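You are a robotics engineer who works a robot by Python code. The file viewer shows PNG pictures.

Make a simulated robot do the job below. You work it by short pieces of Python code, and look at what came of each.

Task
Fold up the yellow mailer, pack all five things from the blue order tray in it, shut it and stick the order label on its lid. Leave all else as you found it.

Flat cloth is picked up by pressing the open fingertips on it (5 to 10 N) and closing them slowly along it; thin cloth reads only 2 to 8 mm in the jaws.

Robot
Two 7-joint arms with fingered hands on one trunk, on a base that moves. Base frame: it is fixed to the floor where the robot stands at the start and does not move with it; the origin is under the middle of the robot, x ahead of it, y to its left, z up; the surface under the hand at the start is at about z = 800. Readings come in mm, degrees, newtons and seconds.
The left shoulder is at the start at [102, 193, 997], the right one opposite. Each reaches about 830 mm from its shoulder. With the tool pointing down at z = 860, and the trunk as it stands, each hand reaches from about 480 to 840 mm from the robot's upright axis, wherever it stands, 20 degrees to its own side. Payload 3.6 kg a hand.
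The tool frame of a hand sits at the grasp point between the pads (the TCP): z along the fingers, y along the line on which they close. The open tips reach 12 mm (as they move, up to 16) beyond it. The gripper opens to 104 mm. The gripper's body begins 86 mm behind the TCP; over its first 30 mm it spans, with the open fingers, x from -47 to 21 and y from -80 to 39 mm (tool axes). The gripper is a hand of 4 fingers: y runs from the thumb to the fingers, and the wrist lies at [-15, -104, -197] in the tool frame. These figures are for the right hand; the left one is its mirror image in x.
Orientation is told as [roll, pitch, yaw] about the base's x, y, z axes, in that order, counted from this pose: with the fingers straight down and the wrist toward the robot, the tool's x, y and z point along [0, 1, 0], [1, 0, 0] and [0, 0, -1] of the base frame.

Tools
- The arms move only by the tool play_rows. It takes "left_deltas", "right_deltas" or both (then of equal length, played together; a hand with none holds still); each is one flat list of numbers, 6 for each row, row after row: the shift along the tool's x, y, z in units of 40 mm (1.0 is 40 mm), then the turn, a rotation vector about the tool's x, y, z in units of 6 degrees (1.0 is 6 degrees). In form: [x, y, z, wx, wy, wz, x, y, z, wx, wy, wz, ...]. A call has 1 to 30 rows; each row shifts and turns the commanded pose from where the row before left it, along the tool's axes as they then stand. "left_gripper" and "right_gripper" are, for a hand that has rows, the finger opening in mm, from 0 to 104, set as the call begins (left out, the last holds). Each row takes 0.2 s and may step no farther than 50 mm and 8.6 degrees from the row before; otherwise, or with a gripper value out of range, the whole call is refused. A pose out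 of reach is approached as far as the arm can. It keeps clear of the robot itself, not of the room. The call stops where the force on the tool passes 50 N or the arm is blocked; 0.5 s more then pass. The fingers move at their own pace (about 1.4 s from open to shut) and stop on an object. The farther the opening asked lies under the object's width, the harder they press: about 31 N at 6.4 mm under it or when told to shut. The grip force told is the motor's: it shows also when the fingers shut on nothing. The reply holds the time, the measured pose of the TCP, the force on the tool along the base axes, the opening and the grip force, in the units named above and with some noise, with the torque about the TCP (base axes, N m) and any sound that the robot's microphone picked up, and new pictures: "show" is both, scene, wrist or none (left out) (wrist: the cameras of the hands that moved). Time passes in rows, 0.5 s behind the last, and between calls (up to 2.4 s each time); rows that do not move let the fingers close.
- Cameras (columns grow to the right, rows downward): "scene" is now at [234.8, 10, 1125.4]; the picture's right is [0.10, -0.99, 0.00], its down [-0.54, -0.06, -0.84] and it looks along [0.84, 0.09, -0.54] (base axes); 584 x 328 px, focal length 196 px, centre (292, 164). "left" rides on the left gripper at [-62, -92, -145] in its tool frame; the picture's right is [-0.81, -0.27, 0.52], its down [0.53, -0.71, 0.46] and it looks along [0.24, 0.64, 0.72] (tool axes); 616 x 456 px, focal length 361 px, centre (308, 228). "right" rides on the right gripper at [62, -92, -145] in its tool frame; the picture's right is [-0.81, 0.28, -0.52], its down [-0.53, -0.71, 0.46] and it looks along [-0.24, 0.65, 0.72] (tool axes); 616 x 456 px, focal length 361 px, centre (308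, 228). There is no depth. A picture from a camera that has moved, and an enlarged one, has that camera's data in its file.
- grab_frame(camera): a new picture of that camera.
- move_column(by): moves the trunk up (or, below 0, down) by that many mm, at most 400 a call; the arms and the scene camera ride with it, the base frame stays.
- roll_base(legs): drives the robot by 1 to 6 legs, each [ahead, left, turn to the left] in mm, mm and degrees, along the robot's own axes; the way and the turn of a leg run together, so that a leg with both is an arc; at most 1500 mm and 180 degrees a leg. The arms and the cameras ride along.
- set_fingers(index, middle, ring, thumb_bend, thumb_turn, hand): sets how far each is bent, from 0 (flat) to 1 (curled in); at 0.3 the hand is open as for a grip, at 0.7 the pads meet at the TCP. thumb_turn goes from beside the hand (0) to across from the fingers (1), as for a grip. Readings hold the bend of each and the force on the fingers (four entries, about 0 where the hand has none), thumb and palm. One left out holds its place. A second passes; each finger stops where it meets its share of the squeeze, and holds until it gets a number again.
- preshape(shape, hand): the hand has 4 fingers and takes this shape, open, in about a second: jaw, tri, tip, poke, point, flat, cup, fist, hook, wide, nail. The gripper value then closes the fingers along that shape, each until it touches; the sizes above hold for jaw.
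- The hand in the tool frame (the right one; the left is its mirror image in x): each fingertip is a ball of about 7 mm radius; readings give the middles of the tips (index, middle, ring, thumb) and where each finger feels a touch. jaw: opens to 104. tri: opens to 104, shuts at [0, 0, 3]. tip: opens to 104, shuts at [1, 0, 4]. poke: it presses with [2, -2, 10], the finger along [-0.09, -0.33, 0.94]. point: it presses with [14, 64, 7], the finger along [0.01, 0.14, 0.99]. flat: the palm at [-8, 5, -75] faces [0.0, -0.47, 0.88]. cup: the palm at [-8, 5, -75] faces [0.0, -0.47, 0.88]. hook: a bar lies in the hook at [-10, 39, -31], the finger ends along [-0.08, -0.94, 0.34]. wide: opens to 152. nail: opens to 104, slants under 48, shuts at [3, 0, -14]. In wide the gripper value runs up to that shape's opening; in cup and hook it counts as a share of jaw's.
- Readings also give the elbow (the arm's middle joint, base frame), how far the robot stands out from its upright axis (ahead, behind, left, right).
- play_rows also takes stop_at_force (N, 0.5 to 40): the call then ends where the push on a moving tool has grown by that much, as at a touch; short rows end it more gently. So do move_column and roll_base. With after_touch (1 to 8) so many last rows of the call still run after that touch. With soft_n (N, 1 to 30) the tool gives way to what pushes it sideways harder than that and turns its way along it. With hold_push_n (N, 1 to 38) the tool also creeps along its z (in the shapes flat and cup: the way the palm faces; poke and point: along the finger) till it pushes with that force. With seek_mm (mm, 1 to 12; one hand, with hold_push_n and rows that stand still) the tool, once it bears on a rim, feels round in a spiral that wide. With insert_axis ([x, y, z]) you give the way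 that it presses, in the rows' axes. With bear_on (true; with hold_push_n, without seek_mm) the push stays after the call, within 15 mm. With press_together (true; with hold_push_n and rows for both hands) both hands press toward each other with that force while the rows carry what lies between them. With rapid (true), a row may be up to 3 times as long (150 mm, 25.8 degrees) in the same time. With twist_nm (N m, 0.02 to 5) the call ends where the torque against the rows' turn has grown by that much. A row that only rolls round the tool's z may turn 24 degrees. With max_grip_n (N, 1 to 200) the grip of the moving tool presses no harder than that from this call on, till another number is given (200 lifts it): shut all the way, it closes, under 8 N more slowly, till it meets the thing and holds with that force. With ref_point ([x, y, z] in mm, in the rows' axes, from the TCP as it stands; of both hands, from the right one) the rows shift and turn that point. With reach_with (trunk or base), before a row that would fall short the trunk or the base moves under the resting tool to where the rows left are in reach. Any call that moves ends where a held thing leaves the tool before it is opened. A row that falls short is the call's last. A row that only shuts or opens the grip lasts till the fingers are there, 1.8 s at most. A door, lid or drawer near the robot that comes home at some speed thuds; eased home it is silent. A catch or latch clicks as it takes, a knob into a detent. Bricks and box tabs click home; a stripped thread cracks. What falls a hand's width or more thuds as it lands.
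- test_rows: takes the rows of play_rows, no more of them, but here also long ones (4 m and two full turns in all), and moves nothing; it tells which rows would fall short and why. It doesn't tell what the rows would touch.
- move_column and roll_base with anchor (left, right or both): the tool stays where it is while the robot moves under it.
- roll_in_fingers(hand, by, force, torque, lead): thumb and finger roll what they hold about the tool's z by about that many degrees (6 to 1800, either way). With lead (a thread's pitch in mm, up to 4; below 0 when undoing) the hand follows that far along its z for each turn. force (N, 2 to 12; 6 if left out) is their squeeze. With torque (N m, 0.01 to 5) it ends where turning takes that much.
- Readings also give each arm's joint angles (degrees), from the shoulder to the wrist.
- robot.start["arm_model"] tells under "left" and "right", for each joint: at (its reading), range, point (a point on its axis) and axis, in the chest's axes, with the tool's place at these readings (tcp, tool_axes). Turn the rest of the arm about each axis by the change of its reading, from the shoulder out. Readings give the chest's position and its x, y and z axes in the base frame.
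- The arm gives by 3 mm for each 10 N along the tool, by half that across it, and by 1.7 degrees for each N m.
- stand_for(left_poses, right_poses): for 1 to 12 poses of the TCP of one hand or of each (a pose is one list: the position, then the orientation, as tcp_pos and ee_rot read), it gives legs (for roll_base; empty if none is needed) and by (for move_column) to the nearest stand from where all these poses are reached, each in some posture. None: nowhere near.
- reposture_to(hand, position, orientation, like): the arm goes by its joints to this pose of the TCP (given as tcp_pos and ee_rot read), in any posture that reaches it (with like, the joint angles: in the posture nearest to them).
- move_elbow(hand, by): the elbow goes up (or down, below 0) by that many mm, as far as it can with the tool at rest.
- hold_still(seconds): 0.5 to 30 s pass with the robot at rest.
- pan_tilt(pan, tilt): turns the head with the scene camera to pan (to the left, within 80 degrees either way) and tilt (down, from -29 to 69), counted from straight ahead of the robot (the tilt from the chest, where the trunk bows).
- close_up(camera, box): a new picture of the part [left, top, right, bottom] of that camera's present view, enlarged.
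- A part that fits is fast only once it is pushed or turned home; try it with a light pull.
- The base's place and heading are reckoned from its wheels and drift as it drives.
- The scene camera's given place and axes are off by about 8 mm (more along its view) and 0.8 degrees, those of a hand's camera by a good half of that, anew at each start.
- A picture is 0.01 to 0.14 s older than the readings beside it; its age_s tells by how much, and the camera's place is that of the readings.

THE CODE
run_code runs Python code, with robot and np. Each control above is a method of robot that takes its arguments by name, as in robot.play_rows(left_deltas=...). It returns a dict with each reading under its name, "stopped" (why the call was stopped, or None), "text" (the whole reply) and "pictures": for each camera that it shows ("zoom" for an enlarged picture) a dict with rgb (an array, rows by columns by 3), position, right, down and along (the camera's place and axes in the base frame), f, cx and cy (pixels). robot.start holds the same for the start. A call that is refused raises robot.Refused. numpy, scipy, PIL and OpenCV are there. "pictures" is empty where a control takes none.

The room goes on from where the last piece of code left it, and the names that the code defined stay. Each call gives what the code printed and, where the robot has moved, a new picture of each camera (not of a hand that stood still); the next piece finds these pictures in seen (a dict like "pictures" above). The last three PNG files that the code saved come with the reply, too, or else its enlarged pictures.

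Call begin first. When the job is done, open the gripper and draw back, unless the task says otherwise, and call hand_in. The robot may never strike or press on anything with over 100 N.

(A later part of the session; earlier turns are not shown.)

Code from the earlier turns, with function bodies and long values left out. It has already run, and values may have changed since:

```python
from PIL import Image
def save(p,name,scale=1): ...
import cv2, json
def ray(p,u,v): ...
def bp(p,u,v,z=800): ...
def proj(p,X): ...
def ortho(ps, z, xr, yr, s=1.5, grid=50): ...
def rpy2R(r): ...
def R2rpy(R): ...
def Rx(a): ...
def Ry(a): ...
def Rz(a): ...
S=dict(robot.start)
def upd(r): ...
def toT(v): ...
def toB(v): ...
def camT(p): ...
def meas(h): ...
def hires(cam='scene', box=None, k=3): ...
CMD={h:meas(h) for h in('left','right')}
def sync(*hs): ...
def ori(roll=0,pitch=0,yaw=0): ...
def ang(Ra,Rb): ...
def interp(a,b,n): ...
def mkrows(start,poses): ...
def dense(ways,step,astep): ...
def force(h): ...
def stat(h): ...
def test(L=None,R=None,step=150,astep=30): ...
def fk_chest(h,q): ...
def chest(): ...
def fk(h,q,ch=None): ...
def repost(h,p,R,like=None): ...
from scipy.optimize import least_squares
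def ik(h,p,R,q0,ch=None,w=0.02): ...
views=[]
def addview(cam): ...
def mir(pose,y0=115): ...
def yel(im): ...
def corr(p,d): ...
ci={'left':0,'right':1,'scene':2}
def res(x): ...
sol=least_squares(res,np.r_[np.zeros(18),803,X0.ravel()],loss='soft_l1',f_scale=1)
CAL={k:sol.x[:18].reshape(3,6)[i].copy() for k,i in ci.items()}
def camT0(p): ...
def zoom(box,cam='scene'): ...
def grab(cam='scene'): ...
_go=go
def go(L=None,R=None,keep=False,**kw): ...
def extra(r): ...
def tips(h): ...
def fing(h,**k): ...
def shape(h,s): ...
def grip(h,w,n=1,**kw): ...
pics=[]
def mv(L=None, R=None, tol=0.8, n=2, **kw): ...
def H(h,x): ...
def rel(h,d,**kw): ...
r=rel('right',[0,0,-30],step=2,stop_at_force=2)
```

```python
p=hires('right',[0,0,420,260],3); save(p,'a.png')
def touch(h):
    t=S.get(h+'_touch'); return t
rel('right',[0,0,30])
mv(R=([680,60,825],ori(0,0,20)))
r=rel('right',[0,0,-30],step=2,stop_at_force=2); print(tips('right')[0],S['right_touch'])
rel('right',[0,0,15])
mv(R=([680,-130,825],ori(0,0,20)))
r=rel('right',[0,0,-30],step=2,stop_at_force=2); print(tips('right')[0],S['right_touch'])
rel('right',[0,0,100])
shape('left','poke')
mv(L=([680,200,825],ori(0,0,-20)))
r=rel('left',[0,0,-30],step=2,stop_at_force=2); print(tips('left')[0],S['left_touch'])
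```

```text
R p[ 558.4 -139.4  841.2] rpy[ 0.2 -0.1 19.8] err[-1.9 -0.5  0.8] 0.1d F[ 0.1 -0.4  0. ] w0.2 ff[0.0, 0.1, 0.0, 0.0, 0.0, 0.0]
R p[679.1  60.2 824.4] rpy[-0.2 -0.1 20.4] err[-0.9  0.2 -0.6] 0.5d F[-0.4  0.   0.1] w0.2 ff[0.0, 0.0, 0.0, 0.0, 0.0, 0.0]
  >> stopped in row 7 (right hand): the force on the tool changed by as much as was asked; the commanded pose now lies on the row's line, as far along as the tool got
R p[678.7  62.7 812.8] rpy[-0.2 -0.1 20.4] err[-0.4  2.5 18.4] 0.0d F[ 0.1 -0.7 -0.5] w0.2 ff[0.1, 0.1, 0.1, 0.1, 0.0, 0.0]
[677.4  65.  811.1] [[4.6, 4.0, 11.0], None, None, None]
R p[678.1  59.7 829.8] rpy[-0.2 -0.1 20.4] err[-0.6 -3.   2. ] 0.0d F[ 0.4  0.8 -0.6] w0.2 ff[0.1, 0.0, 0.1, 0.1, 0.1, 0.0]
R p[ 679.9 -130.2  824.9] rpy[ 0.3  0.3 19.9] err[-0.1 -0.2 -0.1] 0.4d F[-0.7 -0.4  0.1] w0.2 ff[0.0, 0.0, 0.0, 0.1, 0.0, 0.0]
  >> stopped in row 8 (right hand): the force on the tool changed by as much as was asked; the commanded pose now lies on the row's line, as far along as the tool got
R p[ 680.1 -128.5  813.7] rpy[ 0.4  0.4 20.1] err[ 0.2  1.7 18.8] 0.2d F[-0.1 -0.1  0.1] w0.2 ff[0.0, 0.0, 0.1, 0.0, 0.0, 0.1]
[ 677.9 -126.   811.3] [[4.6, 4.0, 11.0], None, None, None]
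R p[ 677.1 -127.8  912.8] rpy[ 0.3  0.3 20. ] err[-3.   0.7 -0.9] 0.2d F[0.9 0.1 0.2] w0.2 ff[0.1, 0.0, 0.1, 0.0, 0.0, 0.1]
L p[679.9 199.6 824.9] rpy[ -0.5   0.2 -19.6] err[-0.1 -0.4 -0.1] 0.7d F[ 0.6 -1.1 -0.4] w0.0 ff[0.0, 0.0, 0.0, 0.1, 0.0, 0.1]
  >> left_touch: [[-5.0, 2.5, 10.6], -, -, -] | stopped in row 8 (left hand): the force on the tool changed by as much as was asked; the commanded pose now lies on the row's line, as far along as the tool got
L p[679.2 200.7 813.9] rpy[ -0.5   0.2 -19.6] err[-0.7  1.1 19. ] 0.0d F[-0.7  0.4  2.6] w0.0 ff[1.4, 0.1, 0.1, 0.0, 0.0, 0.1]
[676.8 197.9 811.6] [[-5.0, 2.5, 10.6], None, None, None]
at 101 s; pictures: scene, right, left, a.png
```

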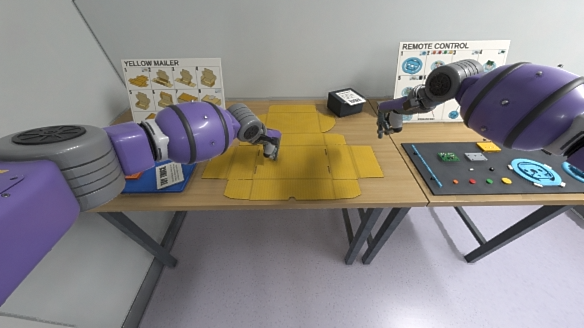

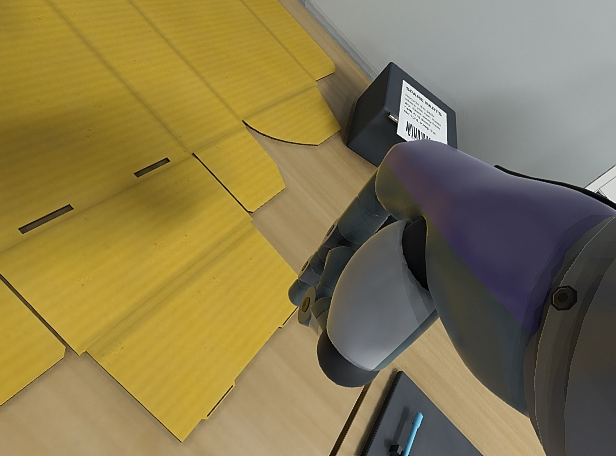

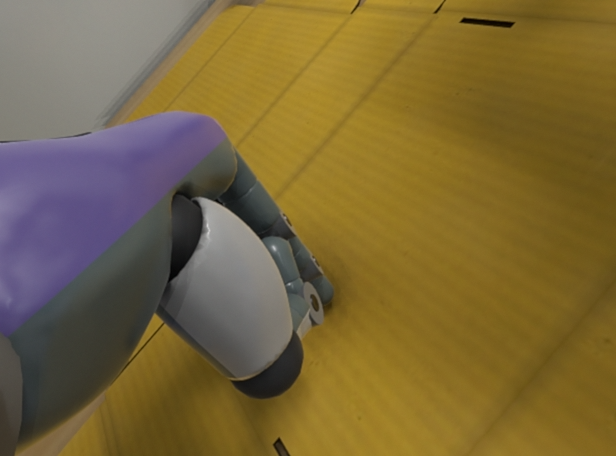

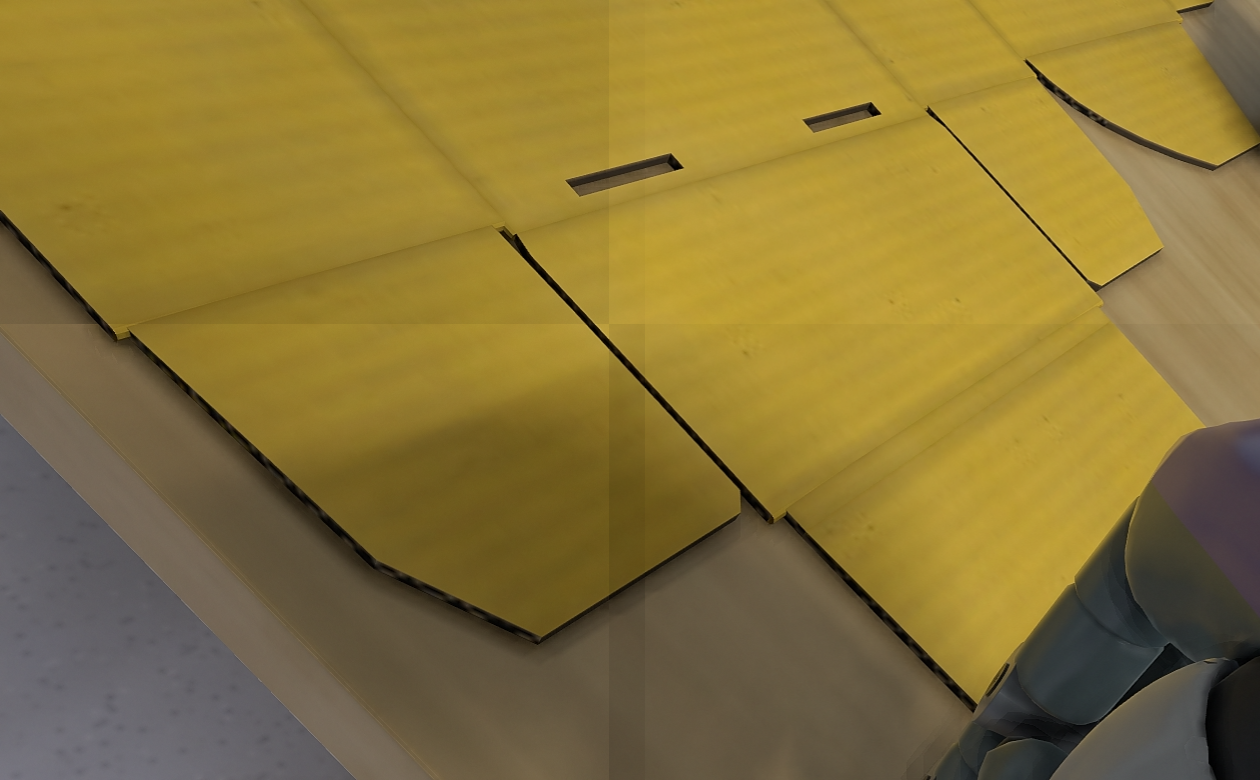

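```python
def res2(x): return np.r_[res(x),(x[18]-802.3)*20]
sol=least_squares(res2,sol.x,loss='soft_l1',f_scale=1)
CAL={k:sol.x[:18].reshape(3,6)[i].copy() for k,i in ci.items()}
print(CAL,sol.x[18])
vs=[corr(v,CAL[v['cam']]) for v in views]
o1=ortho([vs[15],vs[1]],802.6,(490,1100),(-190,160),2.3,grid=0)
o2=ortho([vs[15],vs[0]],802.6,(490,1100),(110,460),2.3,grid=0)
def gridon(o,xr,yr,s,g=20):
    o=o.copy()
    for x in range(int(np.ceil(xr[0]/g))*g,int(xr[1]),g):
        r_=int((xr[1]-x)*s); cv2.line(o,(0,r_),(8,r_),(255,0,0),1); cv2.putText(o,str(x),(10,r_+4),0,0.35,(255,0,0),1)
    for y in range(int(np.ceil(yr[0]/g))*g,int(yr[1]),g):
        c_=int((yr[1]-y)*s); cv2.line(o,(c_,0),(c_,8),(255,0,0),1); cv2.putText(o,str(y),(c_-12,20),0,0.35,(255,0,0),1)
    return o
o=ortho([vs[14]],802.6,(490,1100),(-190,460),2,grid=0)
Image.fromarray(gridon(o,(490,1100),(-190,460),2)).save('a.png')
o=ortho([vs[14],vs[1]],802.6,(500,860),(-180,160),4,grid=0)
Image.fromarray(gridon(o,(500,860),(-180,160),4)).save('b.png')
print(sol.x[19:].reshape(-1,2))
```

```text
{'left': array([-4.8,  2.8,  6.9, -0. ,  0.5,  0.2]), 'right': array([  2.9,  -2.3, -11.5,  -0.5,  -0.1,  -0.2]), 'scene': array([-5.6,  2.7, 12.8,  0.4, -1.9, -0.8])} 802.2895466158174
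[[ 881.   491. ]
 [ 588.   335.3]
 [ 648.6  257.4]
 [ 766.7  -58.8]
 [ 758.5 -143.7]
 [ 595.7  -64.2]
 [ 743.9  423.7]
 [ 610.5 -147.4]
 [ 868.7  471.6]
 [ 759.4  266.6]
 [ 756.9  340.7]
 [ 742.    20.3]
 [ 834.7  264.4]
 [ 736.2  259.8]
 [ 655.4   16.6]
 [ 613.6  257.2]
 [ 840.6   19.3]
 [ 620.1   17.7]
 [ 596.4  419.7]
 [ 700.   258.1]
 [ 521.1  121.5]
 [ 591.5  263.3]
 [ 709.    19.2]
 [ 520.8  147.2]
 [ 531.6  332.3]
 [ 597.     9.7]
 [ 540.8  -62.2]
 [ 823.5  -55.5]
 [ 962.7  -35.6]
 [ 986.7  264.5]
 [ 958.3  326.2]
 [ 766.2   14. ]
 [ 812.6  338.7]
 [ 516.7  255.3]
 [ 638.5  425.4]
 [ 698.   426.8]
 [ 708.8 -148. ]
 [ 522.6   12.9]
 [1063.5   43.9]
 [ 654.3 -149.6]]
at 101 s; pictures: a.png, b.png
```

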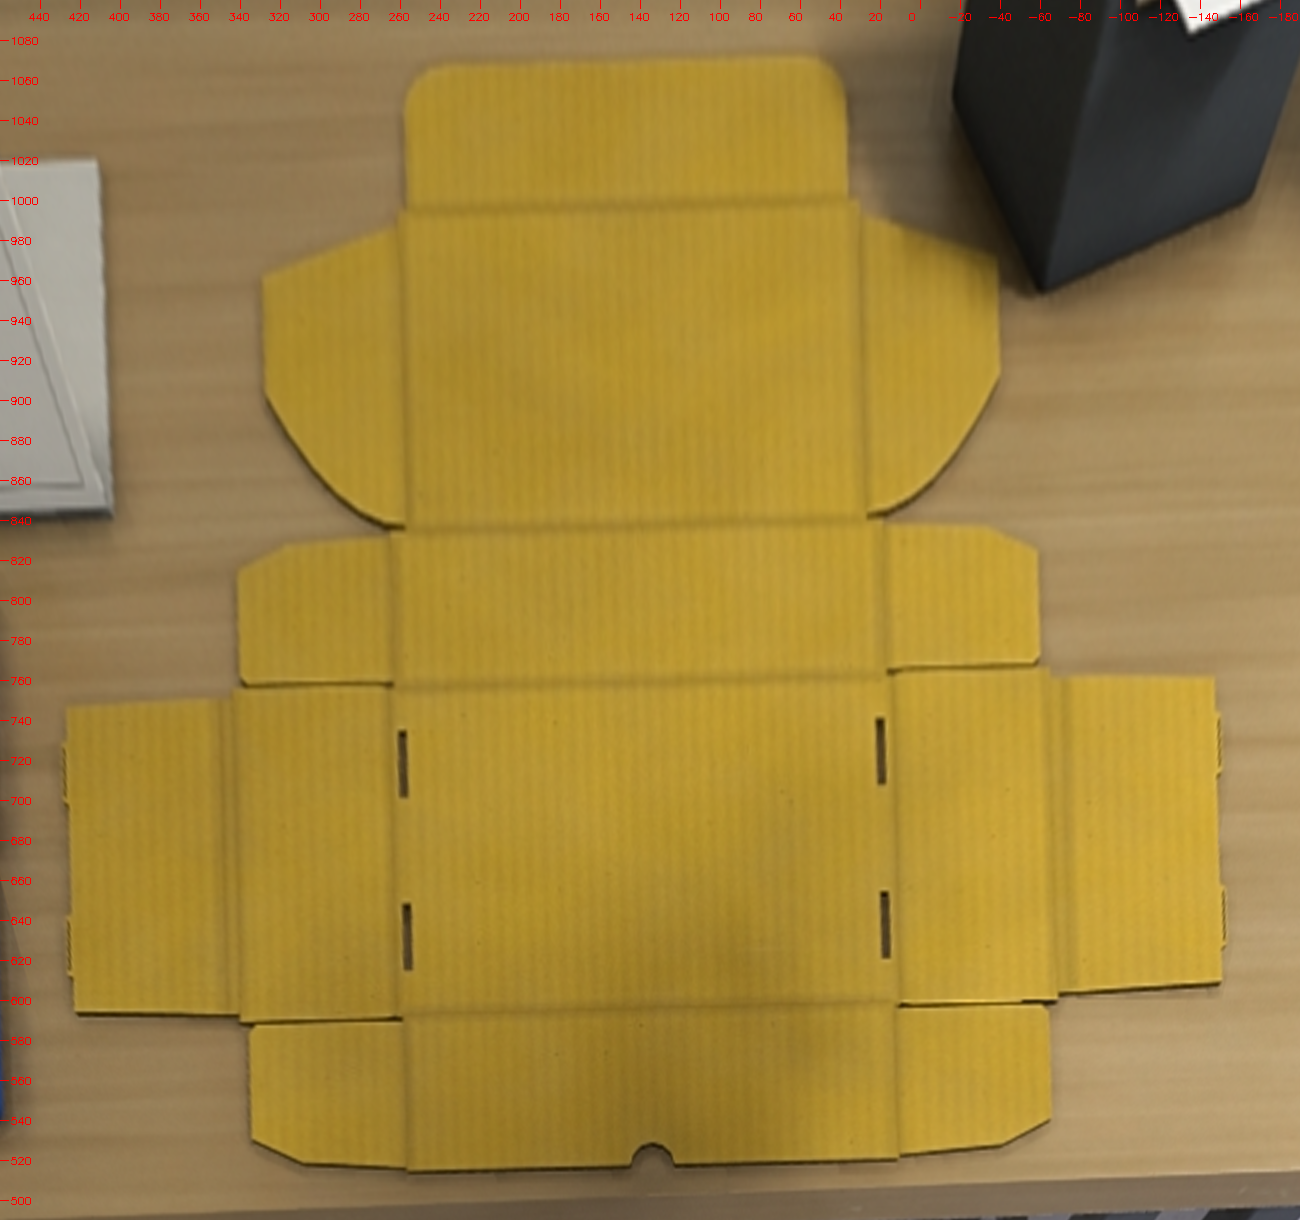

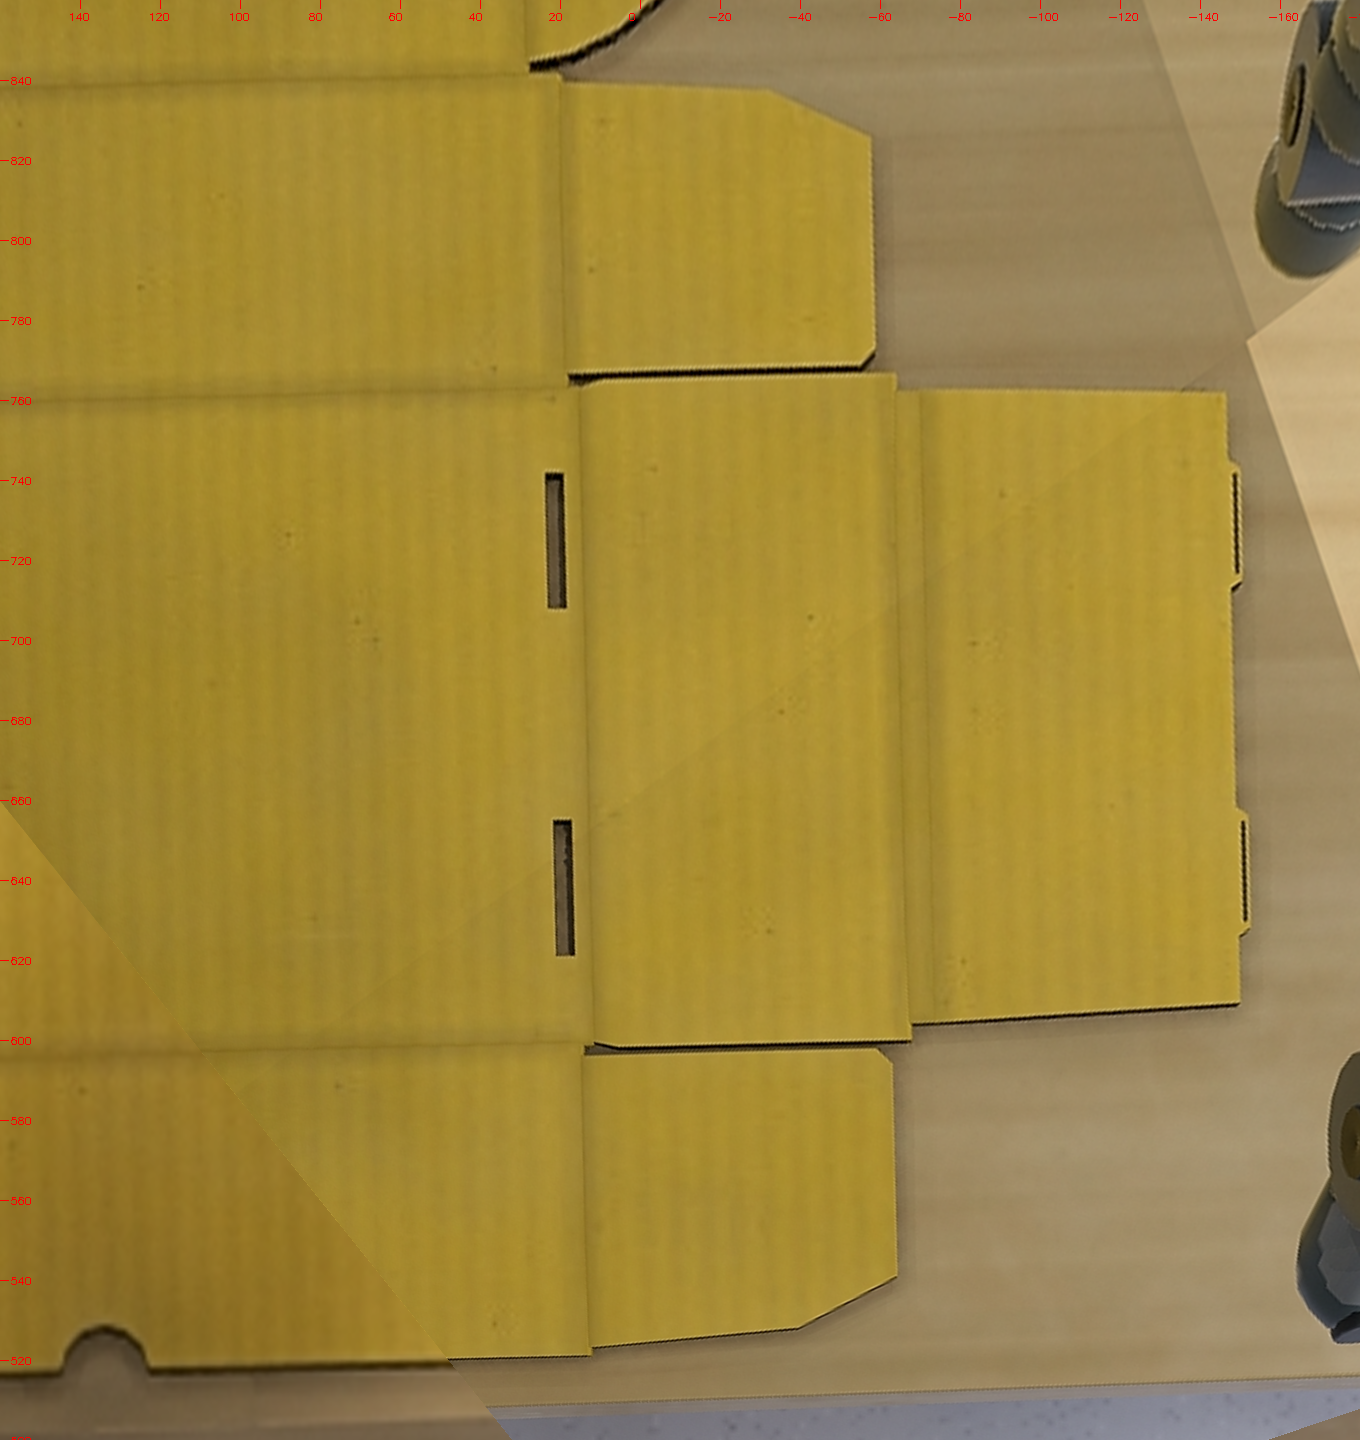

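```python
c_old=toB([678.4,138.8,0]); TH=-12.2; RT=Rz(TH); c_new=toT(c_old); print(c_new); sync()
BX=[c_new[0],c_new[1],0.0]; ZT=799.6; ZH=802.5
def W(u,v,z): return np.array([BX[0],BX[1],0])+Rz(BX[2])@np.array([u,v,z],float)
def Wo(roll=0,pitch=0,yaw=0): return Rz(BX[2])@ori(roll,pitch,yaw)
A=dict(F=0,B=0,L=0,T=0,DL=0,DR=0,FL=0,FR=0,BL=0,BR=0,SL=0,SR=0,KL=0,KR=0,IL=0,IR=0)
def frames(A):
    # each panel: origin on hinge, e = direction away from hinge, a = along hinge, n = inner normal
    def child(P,o,e,ang_):
        O,ex,ey,n=P; o3=O+ex*o[0]+ey*o[1]; e3=ex*e[0]+ey*e[1]; a3=np.cross(n,e3); t=np.radians(ang_)
        return (o3,e3*np.cos(t)+n*np.sin(t),a3,n*np.cos(t)-e3*np.sin(t))
    Rb=Rz(BX[2]); P={'base':(W(0,0,ZH),Rb[:,0],Rb[:,1],Rb[:,2])}
    P['F']=child(P['base'],(-82,0),(-1,0),A['F']); P['B']=child(P['base'],(82,0),(1,0),A['B'])
    P['L']=child(P['B'],(78,0),(1,0),A['L']); P['T']=child(P['L'],(159,0),(1,0),A['T'])
    for s,sg in(('L',1),('R',-1)):
        P['F'+s]=child(P['F'],(0,-sg*123),(0,-sg),A['F'+s]); P['B'+s]=child(P['B'],(0,sg*123),(0,sg),A['B'+s])
        P['D'+s]=child(P['L'],(0,sg*114.5),(0,sg),A['D'+s])
        P['S'+s]=child(P['base'],(0,sg*125.5),(0,sg),A['S'+s]); P['K'+s]=child(P['S'+s],(79,0),(1,0),A['K'+s]); P['I'+s]=child(P['K'+s],(6.5,0),(1,0),A['I'+s])
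    return P
ear=[(0,3),(73,3),(77,7),(77,60),(52,72),(0,76)]; dust=[(0,2),(15,4),(35,17),(55,43),(68,68),(68,128),(0,153)]
def flip(l,s): return [(a,b*s) for a,b in l]
POLY={'base':[(-82,-125.5),(82,-125.5),(82,125.5),(-82,125.5)],'F':[(0,-123),(78,-123),(78,123),(0,123)],'B':[(0,-123),(78,-123),(78,123),(0,123)],
 'L':[(0,-114.5),(159,-114.5),(159,114.5),(0,114.5)],'T':[(0,-111),(58,-111),(70,-105),(74,-93),(74,93),(70,105),(58,111),(0,111)],
 'FL':flip(ear,1),'FR':flip(ear,-1),'BL':flip(ear,-1),'BR':flip(ear,1),'DL':flip(dust,-1),'DR':flip(dust,1)}
for s in'LR':
    POLY['S'+s]=[(0,-83.5),(79,-83.5),(79,83.5),(0,83.5)]; POLY['K'+s]=[(0,-79),(6.5,-79),(6.5,79),(0,79)]; POLY['I'+s]=[(0,-79),(76,-77),(76,77),(0,79)]
def PP(name,d,a,o=0,A_=None):
    O,e,ax,n=frames(A_ or A)[name]; return O+e*d+ax*a+n*o
def overlay(p,A_=None,only=None,col=(255,0,0)):
    im=p['rgb'].astype(np.uint8).copy(); F=frames(A_ or A)
    for k,poly in POLY.items():
        if only and k not in only: continue
        O,e,a,n=F[k]; X=np.array([O+e*u+a*v for u,v in poly])
        if ((X-p['position'])@p['along']).min()<20: continue
        cv2.polylines(im,[np.round((proj(p,X)-.5)*16).astype(np.int32)],True,col,1,cv2.LINE_AA,4)
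    O,e,a,n=F['base']
    for su in(1,-1):
        for sv in(1,-1):
            X=np.array([O+e*su*u+a*sv*v for u,v in((26.5,116.4),(60.5,116.4),(60.5,121),(26.5,121))])
            if ((X-p['position'])@p['along']).min()>20 and (not only or 'base' in only): cv2.polylines(im,[np.round((proj(p,X)-.5)*16).astype(np.int32)],True,(0,0,255),1,cv2.LINE_AA,4)
    return im
def look(cam='scene',c=None,rad=260,k=None,ov=True,name='a.png',asp=0.7):
    p=grab(cam); Wd,Hd=(584,328) if cam=='scene' else (616,456)
    c=W(20,0,850) if c is None else np.array(c,float)
    u,v=proj(p,c); r_=rad*p['f']/((c-p['position'])@p['along'])
    box=[int(max(0,u-r_)),int(max(0,v-r_*asp)),int(min(Wd,u+r_)),int(min(Hd,v+r_*asp))]
    k=k or int(np.clip(1000/(box[2]-box[0]),1,6))
    q=hires(cam,box,k); Image.fromarray(overlay(q) if ov else q['rgb']).save(name); return q
rel('left',[0,0,15])
mv(L=(W(25,85,825),Wo(0,0,-70)))
r=rel('left',[0,0,-16],step=2,stop_at_force=3)
r=go(L=meas('left'),hold_push_n=8,bear_on=True)
q=look(rad=330)
```

```text
[681.8 121.    0. ]
L p[683.4 181.2 827.4] rpy[ -0.4   0.2 -21.1] err[-0.8 -1.6 -1.5] 0.1d F[0.1 0.1 0. ] w0.0 ff[0.1, 0.0, 0.0, 0.0, 0.0, 0.1]
  >> left hand out of reach, approached as far as the arm can: row 7 (row 7: the arm is stretched; short by 5.0 mm and 7.0 degrees)
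  !! short ['left']
  >> left hand out of reach, approached as far as the arm can: row 1 (row 1: the arm is stretched; short by 5.0 mm and 3.0 degrees)
  !! short ['left']
  >> left hand out of reach, approached as far as the arm can: row 1 (row 1: the arm is stretched; short by 5.0 mm and 3.0 degrees)
  !! short ['left']
L p[699.7 202.5 825.1] rpy[ -0.1   0.  -63. ] err[-7.1 -3.5  0.1] 7.0d F[ 0.3  0.1 -0.4] w0.0 ff[0.1, 0.1, 0.1, 0.0, 0.0, 0.1]
  >> left_touch: [[-5.5, 3.3, 11.1], -, -, -] | stopped in row 8 (left hand): the force on the tool changed by as much as was asked; the commanded pose now lies on the row's line, as far along as the tool got
L p[697.1 202.1 812.9] rpy[ -0.2   0.  -63. ] err[-2.6 -0.5  3.8] 0.1d F[-0.7 -1.4  1.5] w0.0 ff[1.8, 0.0, 0.1, 0.0, 0.1, 0.0]
  >> left_still pressing with: 8 | left_touch: [[-4.9, 3.6, 10.8], -, -, -]
L p[697.6 202.  812.8] rpy[ -0.2  -0.3 -63. ] err[ 0.4 -0.1 -0.1] 0.3d F[ 0.1 -0.6  5.6] w0.0 ff[5.7, 0.0, 0.0, 0.1, 0.0, 0.1]
at 107 s; pictures: scene, left, a.png
```

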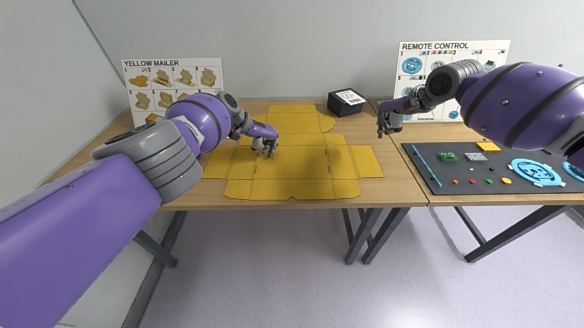

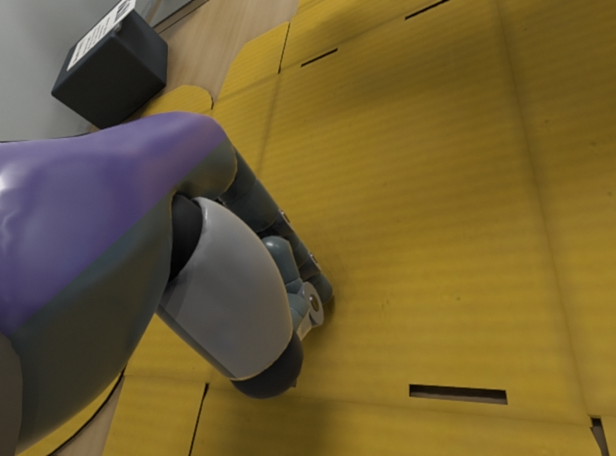

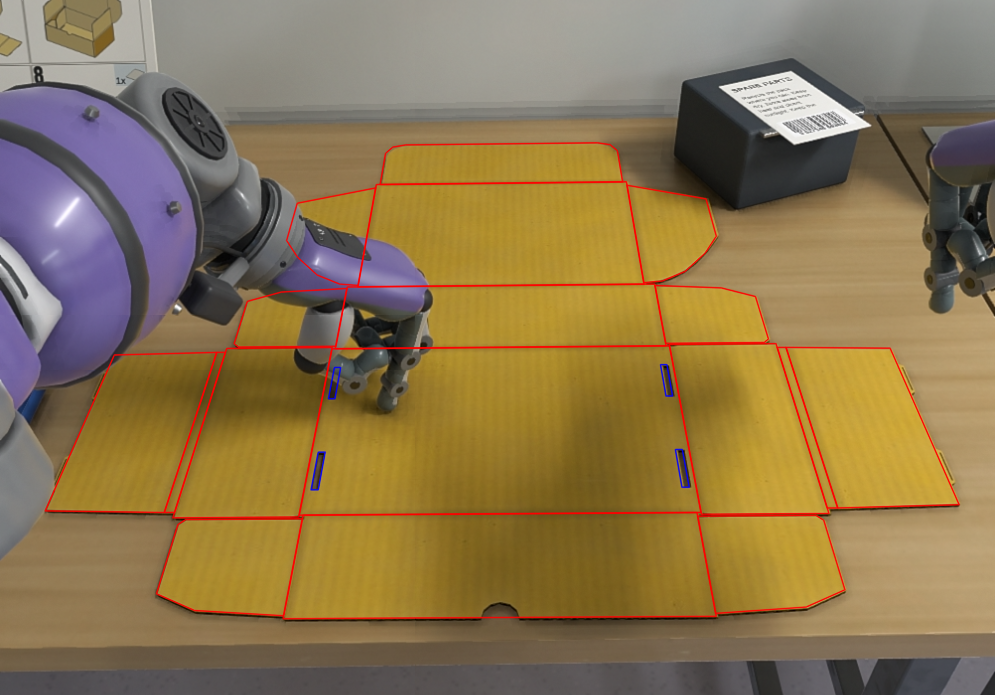

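```python
rel('left',[0,0,60])
mv(L=([600,330,950],ori(0,0,-30)),R=([600,-110,950],ori(0,0,30)))
r=upd(robot.pan_tilt(pan=0,tilt=69))
p=hires('scene',None,2); save(p,'a.png')
for u,v in((292,327),(292,300),(292,260)): print(bp(p,2*u,2*v,0),bp(p,2*u,2*v,300))
print(S['stands out'])
```

```text
L p[696.9 206.6 870.7] rpy[  0.1   0.1 -62.9] err[-0.7  4.7 -2.1] 0.5d F[ 0.2 -0.3  0.1] w0.0 ff[0.0, 0.0, 0.0, 0.0, 0.0, 0.1]
  !! short ['left']
L p[600.  329.5 948.7] rpy[  0.3   0.1 -29.5] err[ 0.  -0.5 -1.3] 0.6d F[-0.1 -0.   0. ] w0.0 ff[0.1, 0.1, 0.0, 0.1, 0.0, 0.0]
R p[ 597.7 -109.   952. ] rpy[-0.4 -0.1 29.8] err[-2.3  1.   2. ] 0.5d F[-0.8 -0.4 -0.6] w0.2 ff[0.0, 0.0, 0.0, 0.0, 0.0, 0.0]
[-237.5  148.2    0. ] [-140.2  139.8  300. ]
[-122.1  147.6    0. ] [-52.9 139.4 300. ]
[ 68.5 146.6   0. ] [ 91.2 138.7 300. ]
[654.0, 260.0, 512.0, 498.0]
at 112 s; pictures: scene, right, left, a.png
```

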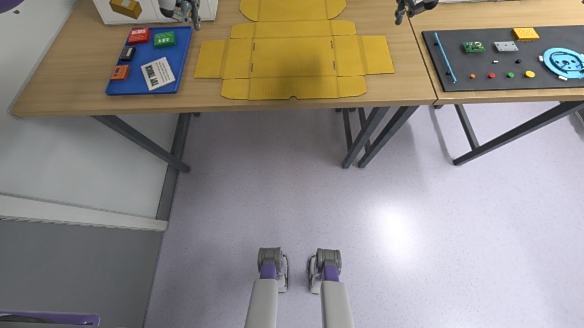

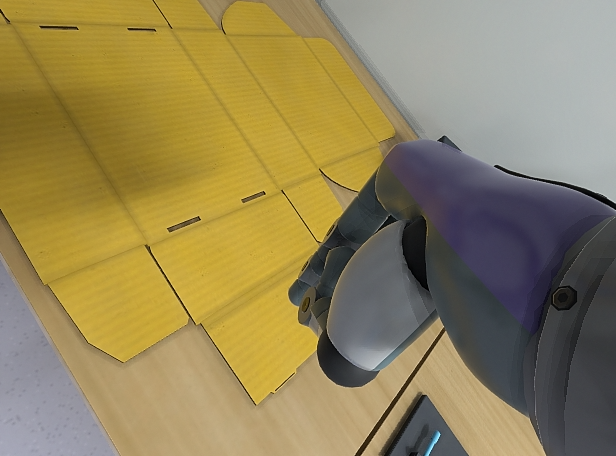

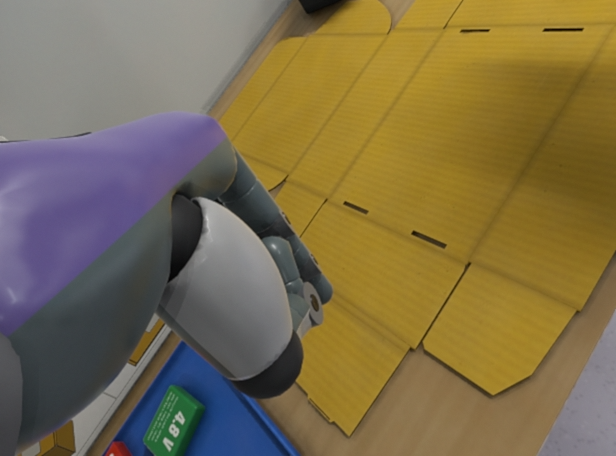

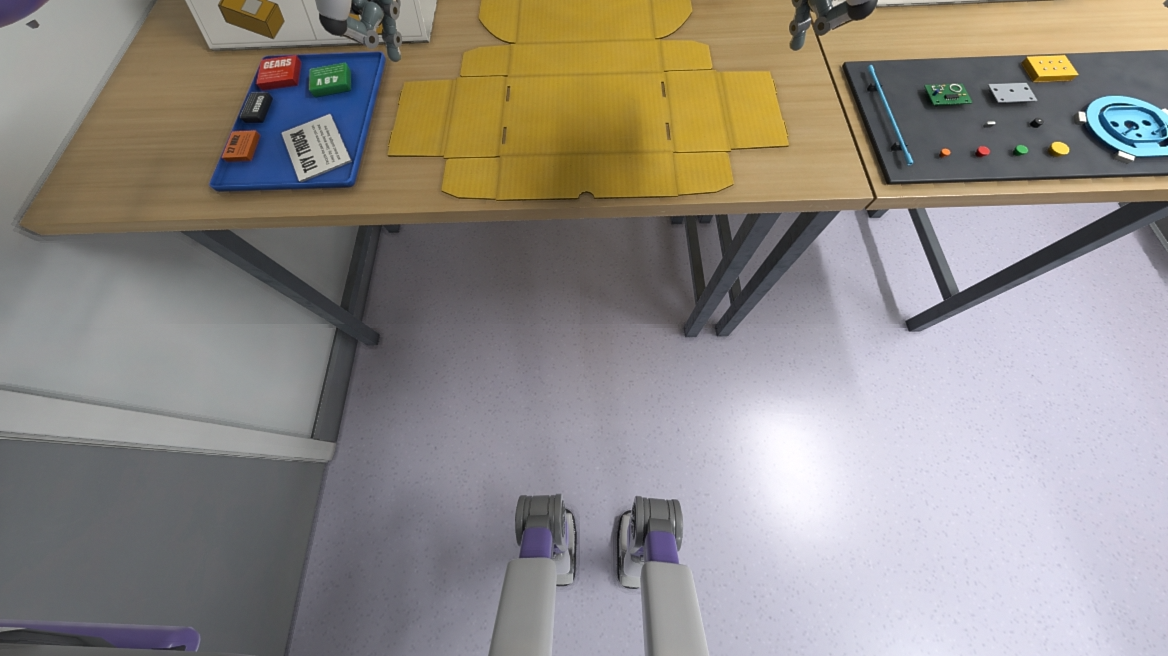

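```python
upd(robot.pan_tilt(pan=0,tilt=48))
mv(L=(W(0,100,825),Wo(0,0,-30)),R=(W(0,-100,825),Wo(0,0,30)))
for h in('left','right'):
    rel(h,[0,0,-16],step=2,stop_at_force=2.5)
r=go(L=meas('left'),R=meas('right'),hold_push_n=6)
pl,Rl=meas('left'); pr,Rr=meas('right')
r=go(L=(pl+[-36,0,0],Rl),R=(pr+[-36,0,0],Rr),hold_push_n=6,step=3)
q=look(rad=330)
```

```text
L p[683.6 220.4 824.6] rpy[  0.2   0.5 -29.8] err[ 1.8 -0.6 -0.4] 0.6d F[ 0.2 -0.2  0.3] w0.0 ff[0.0, 0.1, 0.1, 0.1, 0.0, 0.0]
R p[681.1  20.8 825.4] rpy[ 0.2 -0.2 29.9] err[-0.7 -0.2  0.4] 0.3d F[-0.9  1.1 -0.1] w0.2 ff[0.0, 0.0, 0.0, 0.1, 0.0, 0.1]
  >> left_touch: [[-5.7, 3.5, 11.6], -, -, -] | stopped in row 8 (left hand): the force on the tool changed by as much as was asked; the commanded pose now lies on the row's line, as far along as the tool got
L p[682.6 222.3 814.8] rpy[  0.2   0.5 -29.8] err[-0.9  1.8  6.2] 0.0d F[-0.3  0.8  0.9] w0.0 ff[0.6, 0.0, 0.0, 0.1, 0.0, 0.1]
  >> stopped in row 8 (right hand): the force on the tool changed by as much as was asked; the commanded pose now lies on the row's line, as far along as the tool got
R p[681.   20.6 813.2] rpy[ 0.2 -0.1 29.9] err[ 0.2 -0.4  3.9] 0.1d F[-0.3  0.3 -0.8] w0.2 ff[0.0, 0.0, 0.0, 0.1, 0.1, 0.0]
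  >> left_touch: [[-5.2, 3.6, 11.5], -, -, -] | right_touch: [[5.0, 2.6, 10.6], -, -, -]
L p[682.5 222.5 814.7] rpy[  0.2   0.2 -29.9] err[-0.2  0.2 -0.1] 0.3d F[0.7 0.2 4.5] w0.0 ff[3.3, 0.0, 0.0, 0.0, 0.1, 0.1]
R p[680.4  20.3 814.1] rpy[ 0.2 -0.3 29.9] err[-0.7 -0.2  0.9] 0.2d F[0.9 0.4 2. ] w0.2 ff[2.4, 0.0, 0.1, 0.0, 0.1, 0.0]
  >> right_touch: [[3.8, 7.6, 11.7], -, -, -]
L p[646.  224.3 810.8] rpy[  0.2   0.3 -29.9] err[-0.5  1.8 -3.9] 0.1d F[ 1.1  0.1 -0.2] w0.0 ff[0.0, 0.1, 0.1, 0.0, 0.0, 0.0]
R p[645.9  19.5 813.7] rpy[ 0.1 -0.5 29.9] err[ 1.5 -0.8 -0.4] 0.2d F[3.  0.2 7.1] w0.2 ff[6.7, 0.0, 0.0, 0.0, 0.1, 0.0]
at 124 s; pictures: scene, right, left, a.png
```

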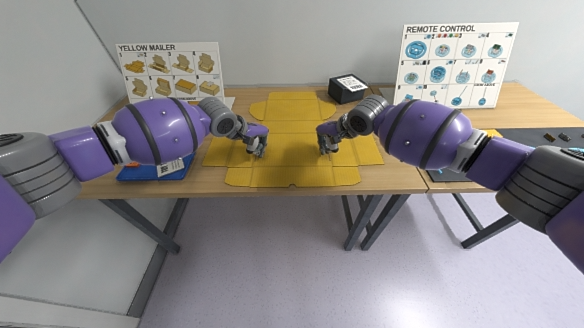

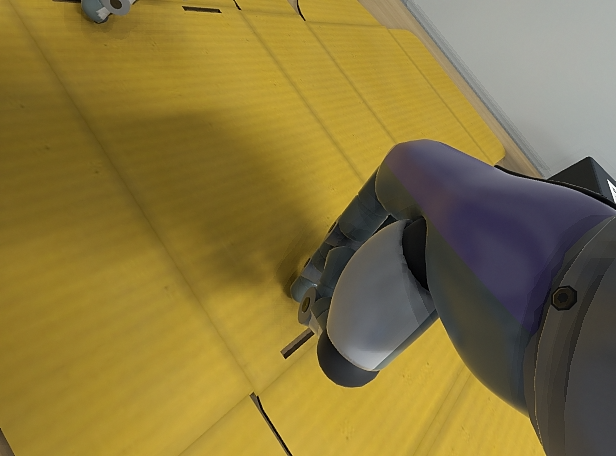

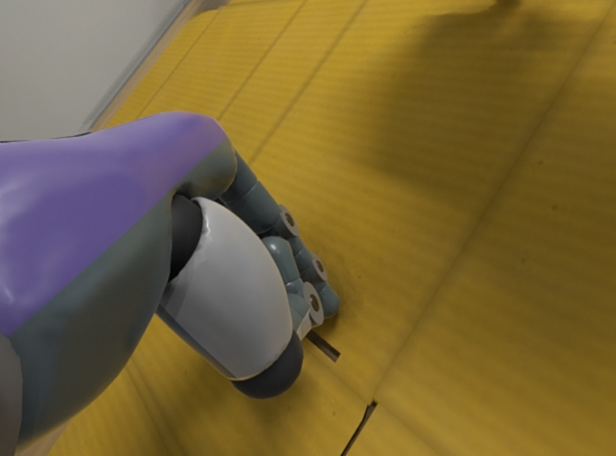

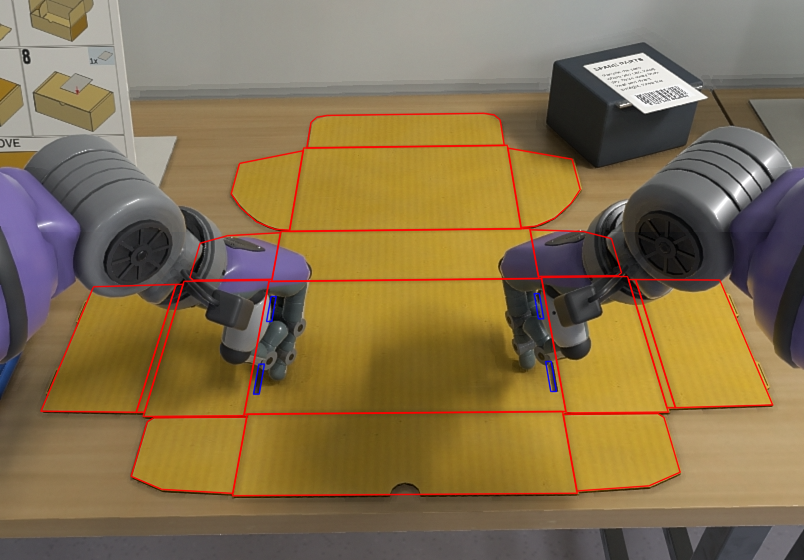

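```python
for h in('left','right'): print(S[h+'_fingertips'],S[h+'_bend'],S.get(h+'_touch'),tips(h)[0])
pl,Rl=meas('left'); pr,Rr=meas('right')
go(L=(pl+[0,0,70],Rl),R=(pr+[0,0,70],Rr))
FT={}
shape('left','point'); shape('right','jaw')
for b in(0,0.1,0.2,0.3,0.4,0.5,0.6,0.7,0.8,0.9,1.0):
    fing('right',index=b,middle=b,ring=b,thumb_bend=0.0,thumb_turn=0.0); FT[b]=np.array(S['right_fingertips']); print(b,S['right_bend'],S['right_fingertips'])
for tt in(1.0,0.5):
  for b in(0,0.2,0.4,0.6,0.8,1.0):
    fing('right',index=0,middle=0,ring=0,thumb_bend=b,thumb_turn=tt); print(tt,b,S['right_bend'],S['right_fingertips'][3])
Image.new('RGB',(8,8)).save('a.png')
```

```text
[[-4.5, -9.5, -0.8], [9.2, -3.3, -47.6], [25.5, -7.3, -55.3], [-6.0, -3.3, -40.5]] [0.74, 0.93, 0.95, 1.0, 1.0] [[-5.2, 3.6, 11.5], None, None, None] [635.5 225.1 811.6]
[[2.7, 2.7, 3.6], [-9.7, -2.8, -46.7], [-25.2, -6.6, -55.0], [6.0, -2.6, -40.8]] [0.7, 0.93, 0.95, 1.0, 1.0] [[3.8, 7.6, 11.7], None, None, None] [646.9  23.2 810.1]
L p[646.9 226.4 883.9] rpy[  0.2   0.3 -29.9] err[0.9 2.1 3.1] 0.0d F[-0.4 -0.6 -0.2] w0.0 ff[0.0, 0.0, 0.1, 0.0, 0.0, 0.0]
R p[643.6  18.3 879.3] rpy[ 0.2 -0.2 30. ] err[-2.3 -1.2 -4.4] 0.3d F[-0.5 -0.5 -0.7] w0.2 ff[0.0, 0.0, 0.0, 0.1, 0.0, 0.1]
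  !! short ['right']
  >> left_mean force: [0.09, -0.1, -0.27] | right_mean force: [-0.04, 0.31, -0.12]
0 [0.14, 0.03, 0.0, 0.05, 0.6] [[9.9, 77.7, -8.5], [-10.6, 101.9, -16.3], [-33.8, 97.3, -24.3], [58.3, -77.4, -22.4]]
  >> left_mean force: [-0.14, -0.25, 0.15] | right_mean force: [-0.07, -0.11, -0.03]
0.1 [0.1, 0.1, 0.1, 0.13, 0.14] [[9.6, 84.5, -12.4], [-11.7, 93.1, -6.5], [-31.0, 87.6, -13.5], [102.7, -51.0, -68.5]]
  >> left_mean force: [-0.04, 0.38, -0.14] | right_mean force: [-0.06, 0.23, 0.19]
0.2 [0.21, 0.2, 0.2, 0.0, 0.03] [[6.8, 69.6, -3.5], [-10.8, 75.5, 0.5], [-29.0, 73.7, -6.2], [106.7, -47.1, -90.0]]
  >> left_mean force: [0.16, 0.34, 0.27] | right_mean force: [-0.28, -0.04, 0.24]
0.3 [0.33, 0.3, 0.3, 0.0, 0.03] [[5.4, 54.5, 3.8], [-10.5, 59.0, 4.2], [-28.6, 60.3, -0.3], [106.7, -47.1, -90.0]]
  >> left_mean force: [0.04, -0.06, -0.27] | right_mean force: [0.17, 0.06, -0.09]
0.4 [0.31, 0.4, 0.4, 0.0, 0.03] [[5.8, 56.3, 3.7], [-11.5, 45.4, 3.8], [-27.5, 47.1, -0.4], [106.7, -47.1, -90.0]]
  >> left_mean force: [-0.09, 0.09, -0.11] | right_mean force: [0.16, 0.19, -0.06]
0.5 [0.36, 0.49, 0.5, 0.0, 0.03] [[6.0, 50.0, 5.6], [-10.8, 34.3, 3.8], [-28.0, 33.6, 0.1], [106.7, -47.1, -90.0]]
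  >> left_mean force: [0.23, -0.09, -0.08] | right_mean force: [-0.07, -0.07, 0.23]
0.6 [0.6, 0.6, 0.6, 0.0, 0.03] [[6.3, 19.8, 2.9], [-10.7, 20.1, 3.6], [-27.9, 21.0, -0.5], [106.7, -47.1, -90.0]]
  >> left_mean force: [-0.1, 0.14, -0.18] | right_mean force: [0.0, 0.0, 0.06]
0.7 [0.7, 0.7, 0.7, 0.0, 0.03] [[5.5, 7.0, 4.3], [-11.2, 6.8, 4.3], [-27.8, 8.1, 0.0], [106.7, -47.1, -90.0]]
  >> left_mean force: [-0.21, 0.06, -0.03] | right_mean force: [0.1, 0.15, 0.06]
0.8 [0.78, 0.8, 0.8, 0.0, 0.03] [[5.5, -9.2, -9.1], [-10.5, -10.8, -15.6], [-25.2, -12.5, -20.6], [106.7, -47.1, -90.0]]
  >> left_mean force: [0.02, -0.06, -0.2] | right_mean force: [-0.13, -0.13, 0.02]
0.9 [0.87, 0.9, 0.9, 0.0, 0.03] [[4.8, -16.5, -31.8], [-8.9, -14.0, -39.3], [-24.1, -16.3, -44.4], [106.7, -47.1, -90.0]]
  >> left_mean force: [0.01, -0.03, 0.03] | right_mean force: [0.06, 0.03, -0.04]
1.0 [0.97, 1.0, 1.0, 0.0, 0.03] [[5.0, -10.1, -52.9], [-8.5, -7.4, -57.6], [-24.4, -10.2, -63.0], [106.7, -47.1, -90.0]]
  >> left_mean force: [-0.14, -0.08, -0.14] | right_mean force: [-0.24, -0.05, -0.16]
1.0 0 [0.77, 0.76, 0.78, 0.18, 0.45] [76.3, -67.3, -30.6]
  >> left_mean force: [-0.12, -0.19, 0.07] | right_mean force: [0.14, -0.14, -0.13]
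1.0 0.2 [0.39, 0.3, 0.37, 0.26, 0.95] [1.1, -68.0, -1.1]
  >> left_mean force: [0.03, -0.17, 0.13] | right_mean force: [0.24, 0.01, -0.09]
1.0 0.4 [0.05, 0.07, 0.1, 0.33, 1.0] [0.1, -49.7, 3.1]
  >> left_mean force: [-0.11, -0.08, 0.07] | right_mean force: [-0.12, 0.06, -0.24]
1.0 0.6 [0.0, 0.0, 0.0, 0.32, 1.0] [-1.7, -34.4, 4.6]
  >> left_mean force: [-0.14, 0.03, 0.1] | right_mean force: [0.01, -0.24, 0.11]
1.0 0.8 [0.0, 0.0, 0.0, 0.78, 0.94] [0.7, -1.9, 3.2]
  >> left_mean force: [0.11, 0.05, 0.0] | right_mean force: [0.16, 0.26, -0.01]
1.0 1.0 [0.0, 0.0, 0.0, 1.0, 0.49] [19.1, 34.5, -34.1]
  >> left_mean force: [-0.22, 0.02, 0.03] | right_mean force: [-0.27, -0.15, 0.01]
0.5 0 [0.0, 0.0, 0.0, 0.04, 0.44] [73.0, -64.9, -26.7]
  >> left_mean force: [0.04, 0.0, -0.13] | right_mean force: [-0.03, 0.33, 0.03]
0.5 0.2 [0.0, 0.0, 0.0, 0.25, 0.53] [71.1, -63.3, -24.9]
  >> left_mean force: [0.08, -0.04, -0.12] | right_mean force: [0.18, -0.14, -0.07]
0.5 0.4 [0.0, 0.0, 0.0, 0.32, 0.56] [70.8, -47.1, -18.6]
  >> left_mean force: [-0.05, 0.09, 0.04] | right_mean force: [-0.01, 0.05, 0.14]
0.5 0.6 [0.0, 0.0, 0.0, 0.01, 0.52] [67.8, -36.7, -13.9]
  >> left_mean force: [0.05, 0.23, -0.15] | right_mean force: [-0.3, 0.31, -0.04]
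0.5 0.8 [0.0, 0.0, 0.0, 0.81, 0.51] [52.0, 11.6, -17.8]
  >> left_mean force: [0.15, -0.07, 0.21] | right_mean force: [0.11, 0.0, 0.03]
0.5 1.0 [0.0, 0.0, 0.0, 1.0, 0.07] [35.8, 39.5, -42.6]
at 155 s; pictures: scene, right, left, a.png
```

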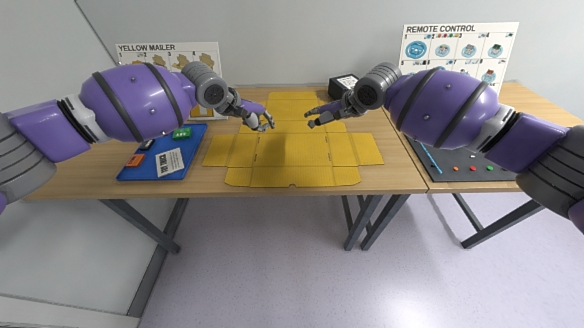

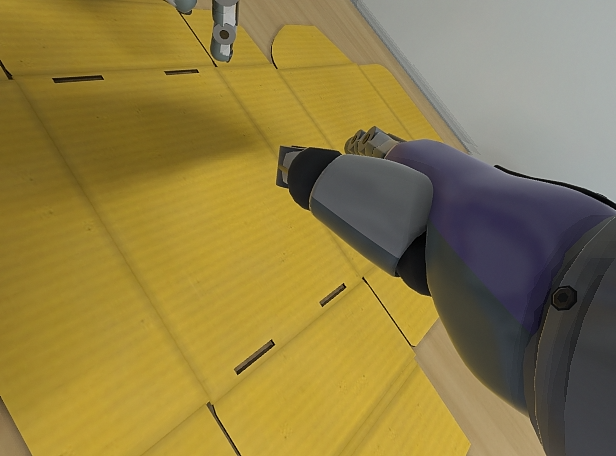

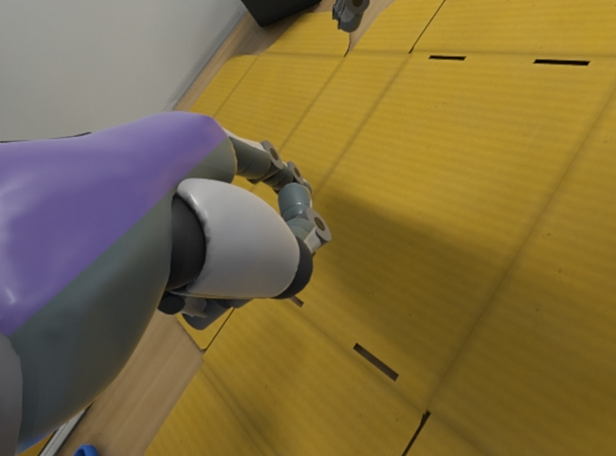

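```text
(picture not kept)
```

```python
def upd(r):
    for k in [k for k in S if 'touch' in k or 'pressing' in k]: S.pop(k)
    for k,v in r.items():
        if k not in('pictures',): S[k]=v
    return r
_extra=extra
def extra(r): return ' | '.join(x for x in _extra(r).split(' | ') if 'mean force' not in x).replace("the force on the tool changed by as much as was asked; the commanded pose now lies on the row's line, as far along as the tool got",'FORCE')
def at(pt,X,R): return (np.array(X,float)-R@np.array(pt,float),R)
def tip(h,i=0): return np.array(S[h+'_fingertips'][i],float)
def wait(s=0.5): return upd(robot.hold_still(seconds=s))
def nopic(): Image.new('RGB',(8,8)).save('a.png')
shape('left','flat'); shape('right','flat'); wait(1)
print(S['left_fingertips'],S['right_fingertips'])
mv(L=at(tip('left',1),W(10,90,825),Wo(0,12,-25)),R=at(tip('right',1),W(10,-90,825),Wo(0,12,25)))
for h in('left','right'):
    rel(h,[0,0,-22],step=2,stop_at_force=4)
wait(); print(stat('left'),tips('left')[1]); print(stat('right'),tips('right')[1])
pl,Rl=meas('left'); pr,Rr=meas('right')
r=go(L=[(pl+[0,0,-2],Rl),(pl+[-36,0,-2],Rl)],R=[(pr+[0,0,-2],Rr),(pr+[-36,0,-2],Rr)],step=3)
q=look(rad=330)
```

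```text
[[-12.2, 96.0, -24.8], [11.0, 105.5, -19.2], [33.2, 98.9, -24.1], [-39.9, 56.7, -47.7]] [[12.3, 96.7, -24.8], [-10.9, 106.4, -19.4], [-33.6, 97.6, -24.7], [40.9, 56.5, -46.8]]
  !! short ['left']
L p[590.9 245.6 828.2] rpy[ -0.3  12.  -25.2] err[ 0.9 -0.7  0. ] 0.3d F[0.8 0.2 0.5] w0.2 ff[0.0, 0.0, 0.0, 0.0, 0.0, 0.1]
R p[588.4  -4.7 829.3] rpy[-0.1 11.7 24.9] err[-0.8  0.1  1.2] 0.3d F[0.1 0.6 0.5] w96.1 ff[0.0, 0.0, 0.0, 0.1, 0.0, 0.0]
  >> left_touch: [-, [9.3, 107.4, -14.6], -, -] | stopped in row 11 (left hand): FORCE
L p[594.2 247.1 809.4] rpy[ -0.2  11.4 -25. ] err[3.3 1.4 3.2] 0.6d F[-1.1  0.7  1.7] w0.2 ff[0.1, 2.5, 0.0, 0.0, 0.0, 0.1]
  >> left_touch: [-, [10.6, 105.7, -12.9], -, -] | right_touch: [-, [-10.9, 108.1, -13.5], -, -] | stopped in row 11 (right hand): FORCE
R p[587.9  -4.4 810.2] rpy[-0.2 11.4 24.9] err[-0.2  0.2  2.8] 0.3d F[-0.9 -0.5  1.2] w96.1 ff[0.0, 1.6, 0.1, 0.0, 0.0, 0.0]
L p[593.5 246.2 811.9] rpy[ -0.3  10.8 -25.1] err[-0.7 -0.9  2.5] 0.6d F[1.3 0.2 4.1] w0.2 ff[0.0, 3.5, 0.0, 0.0, 0.0, 0.0] [693.  211.7 808. ]
R p[588.   -4.4 810.3] rpy[-0.2 11.4 24.9] err[ 0.1 -0.1  0.1] 0.0d F[-0.4  0.2  3. ] w96.1 ff[0.0, 2.1, 0.0, 0.0, 0.0, 0.0] [691.2  31.6 809.1]
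  >> left_touch: [-, [10.6, 105.7, -11.0], -, -] | right_touch: [-, [-10.9, 106.3, -14.1], -, -]
L p[557.9 246.7 812.3] rpy[ -0.2  10.8 -25.1] err[0.4 0.5 2.4] 0.1d F[ 0.6 -0.8  3.2] w0.2 ff[0.0, 3.0, 0.0, 0.1, 0.1, 0.0]
R p[552.7  -5.8 809.5] rpy[-0.3 11.2 24.8] err[ 0.7 -1.4  1.2] 0.2d F[ 1.8 -0.1  3.1] w96.1 ff[0.1, 2.5, 0.0, 0.0, 0.1, 0.0]
at 169 s; pictures: scene, right, left, a.png
```

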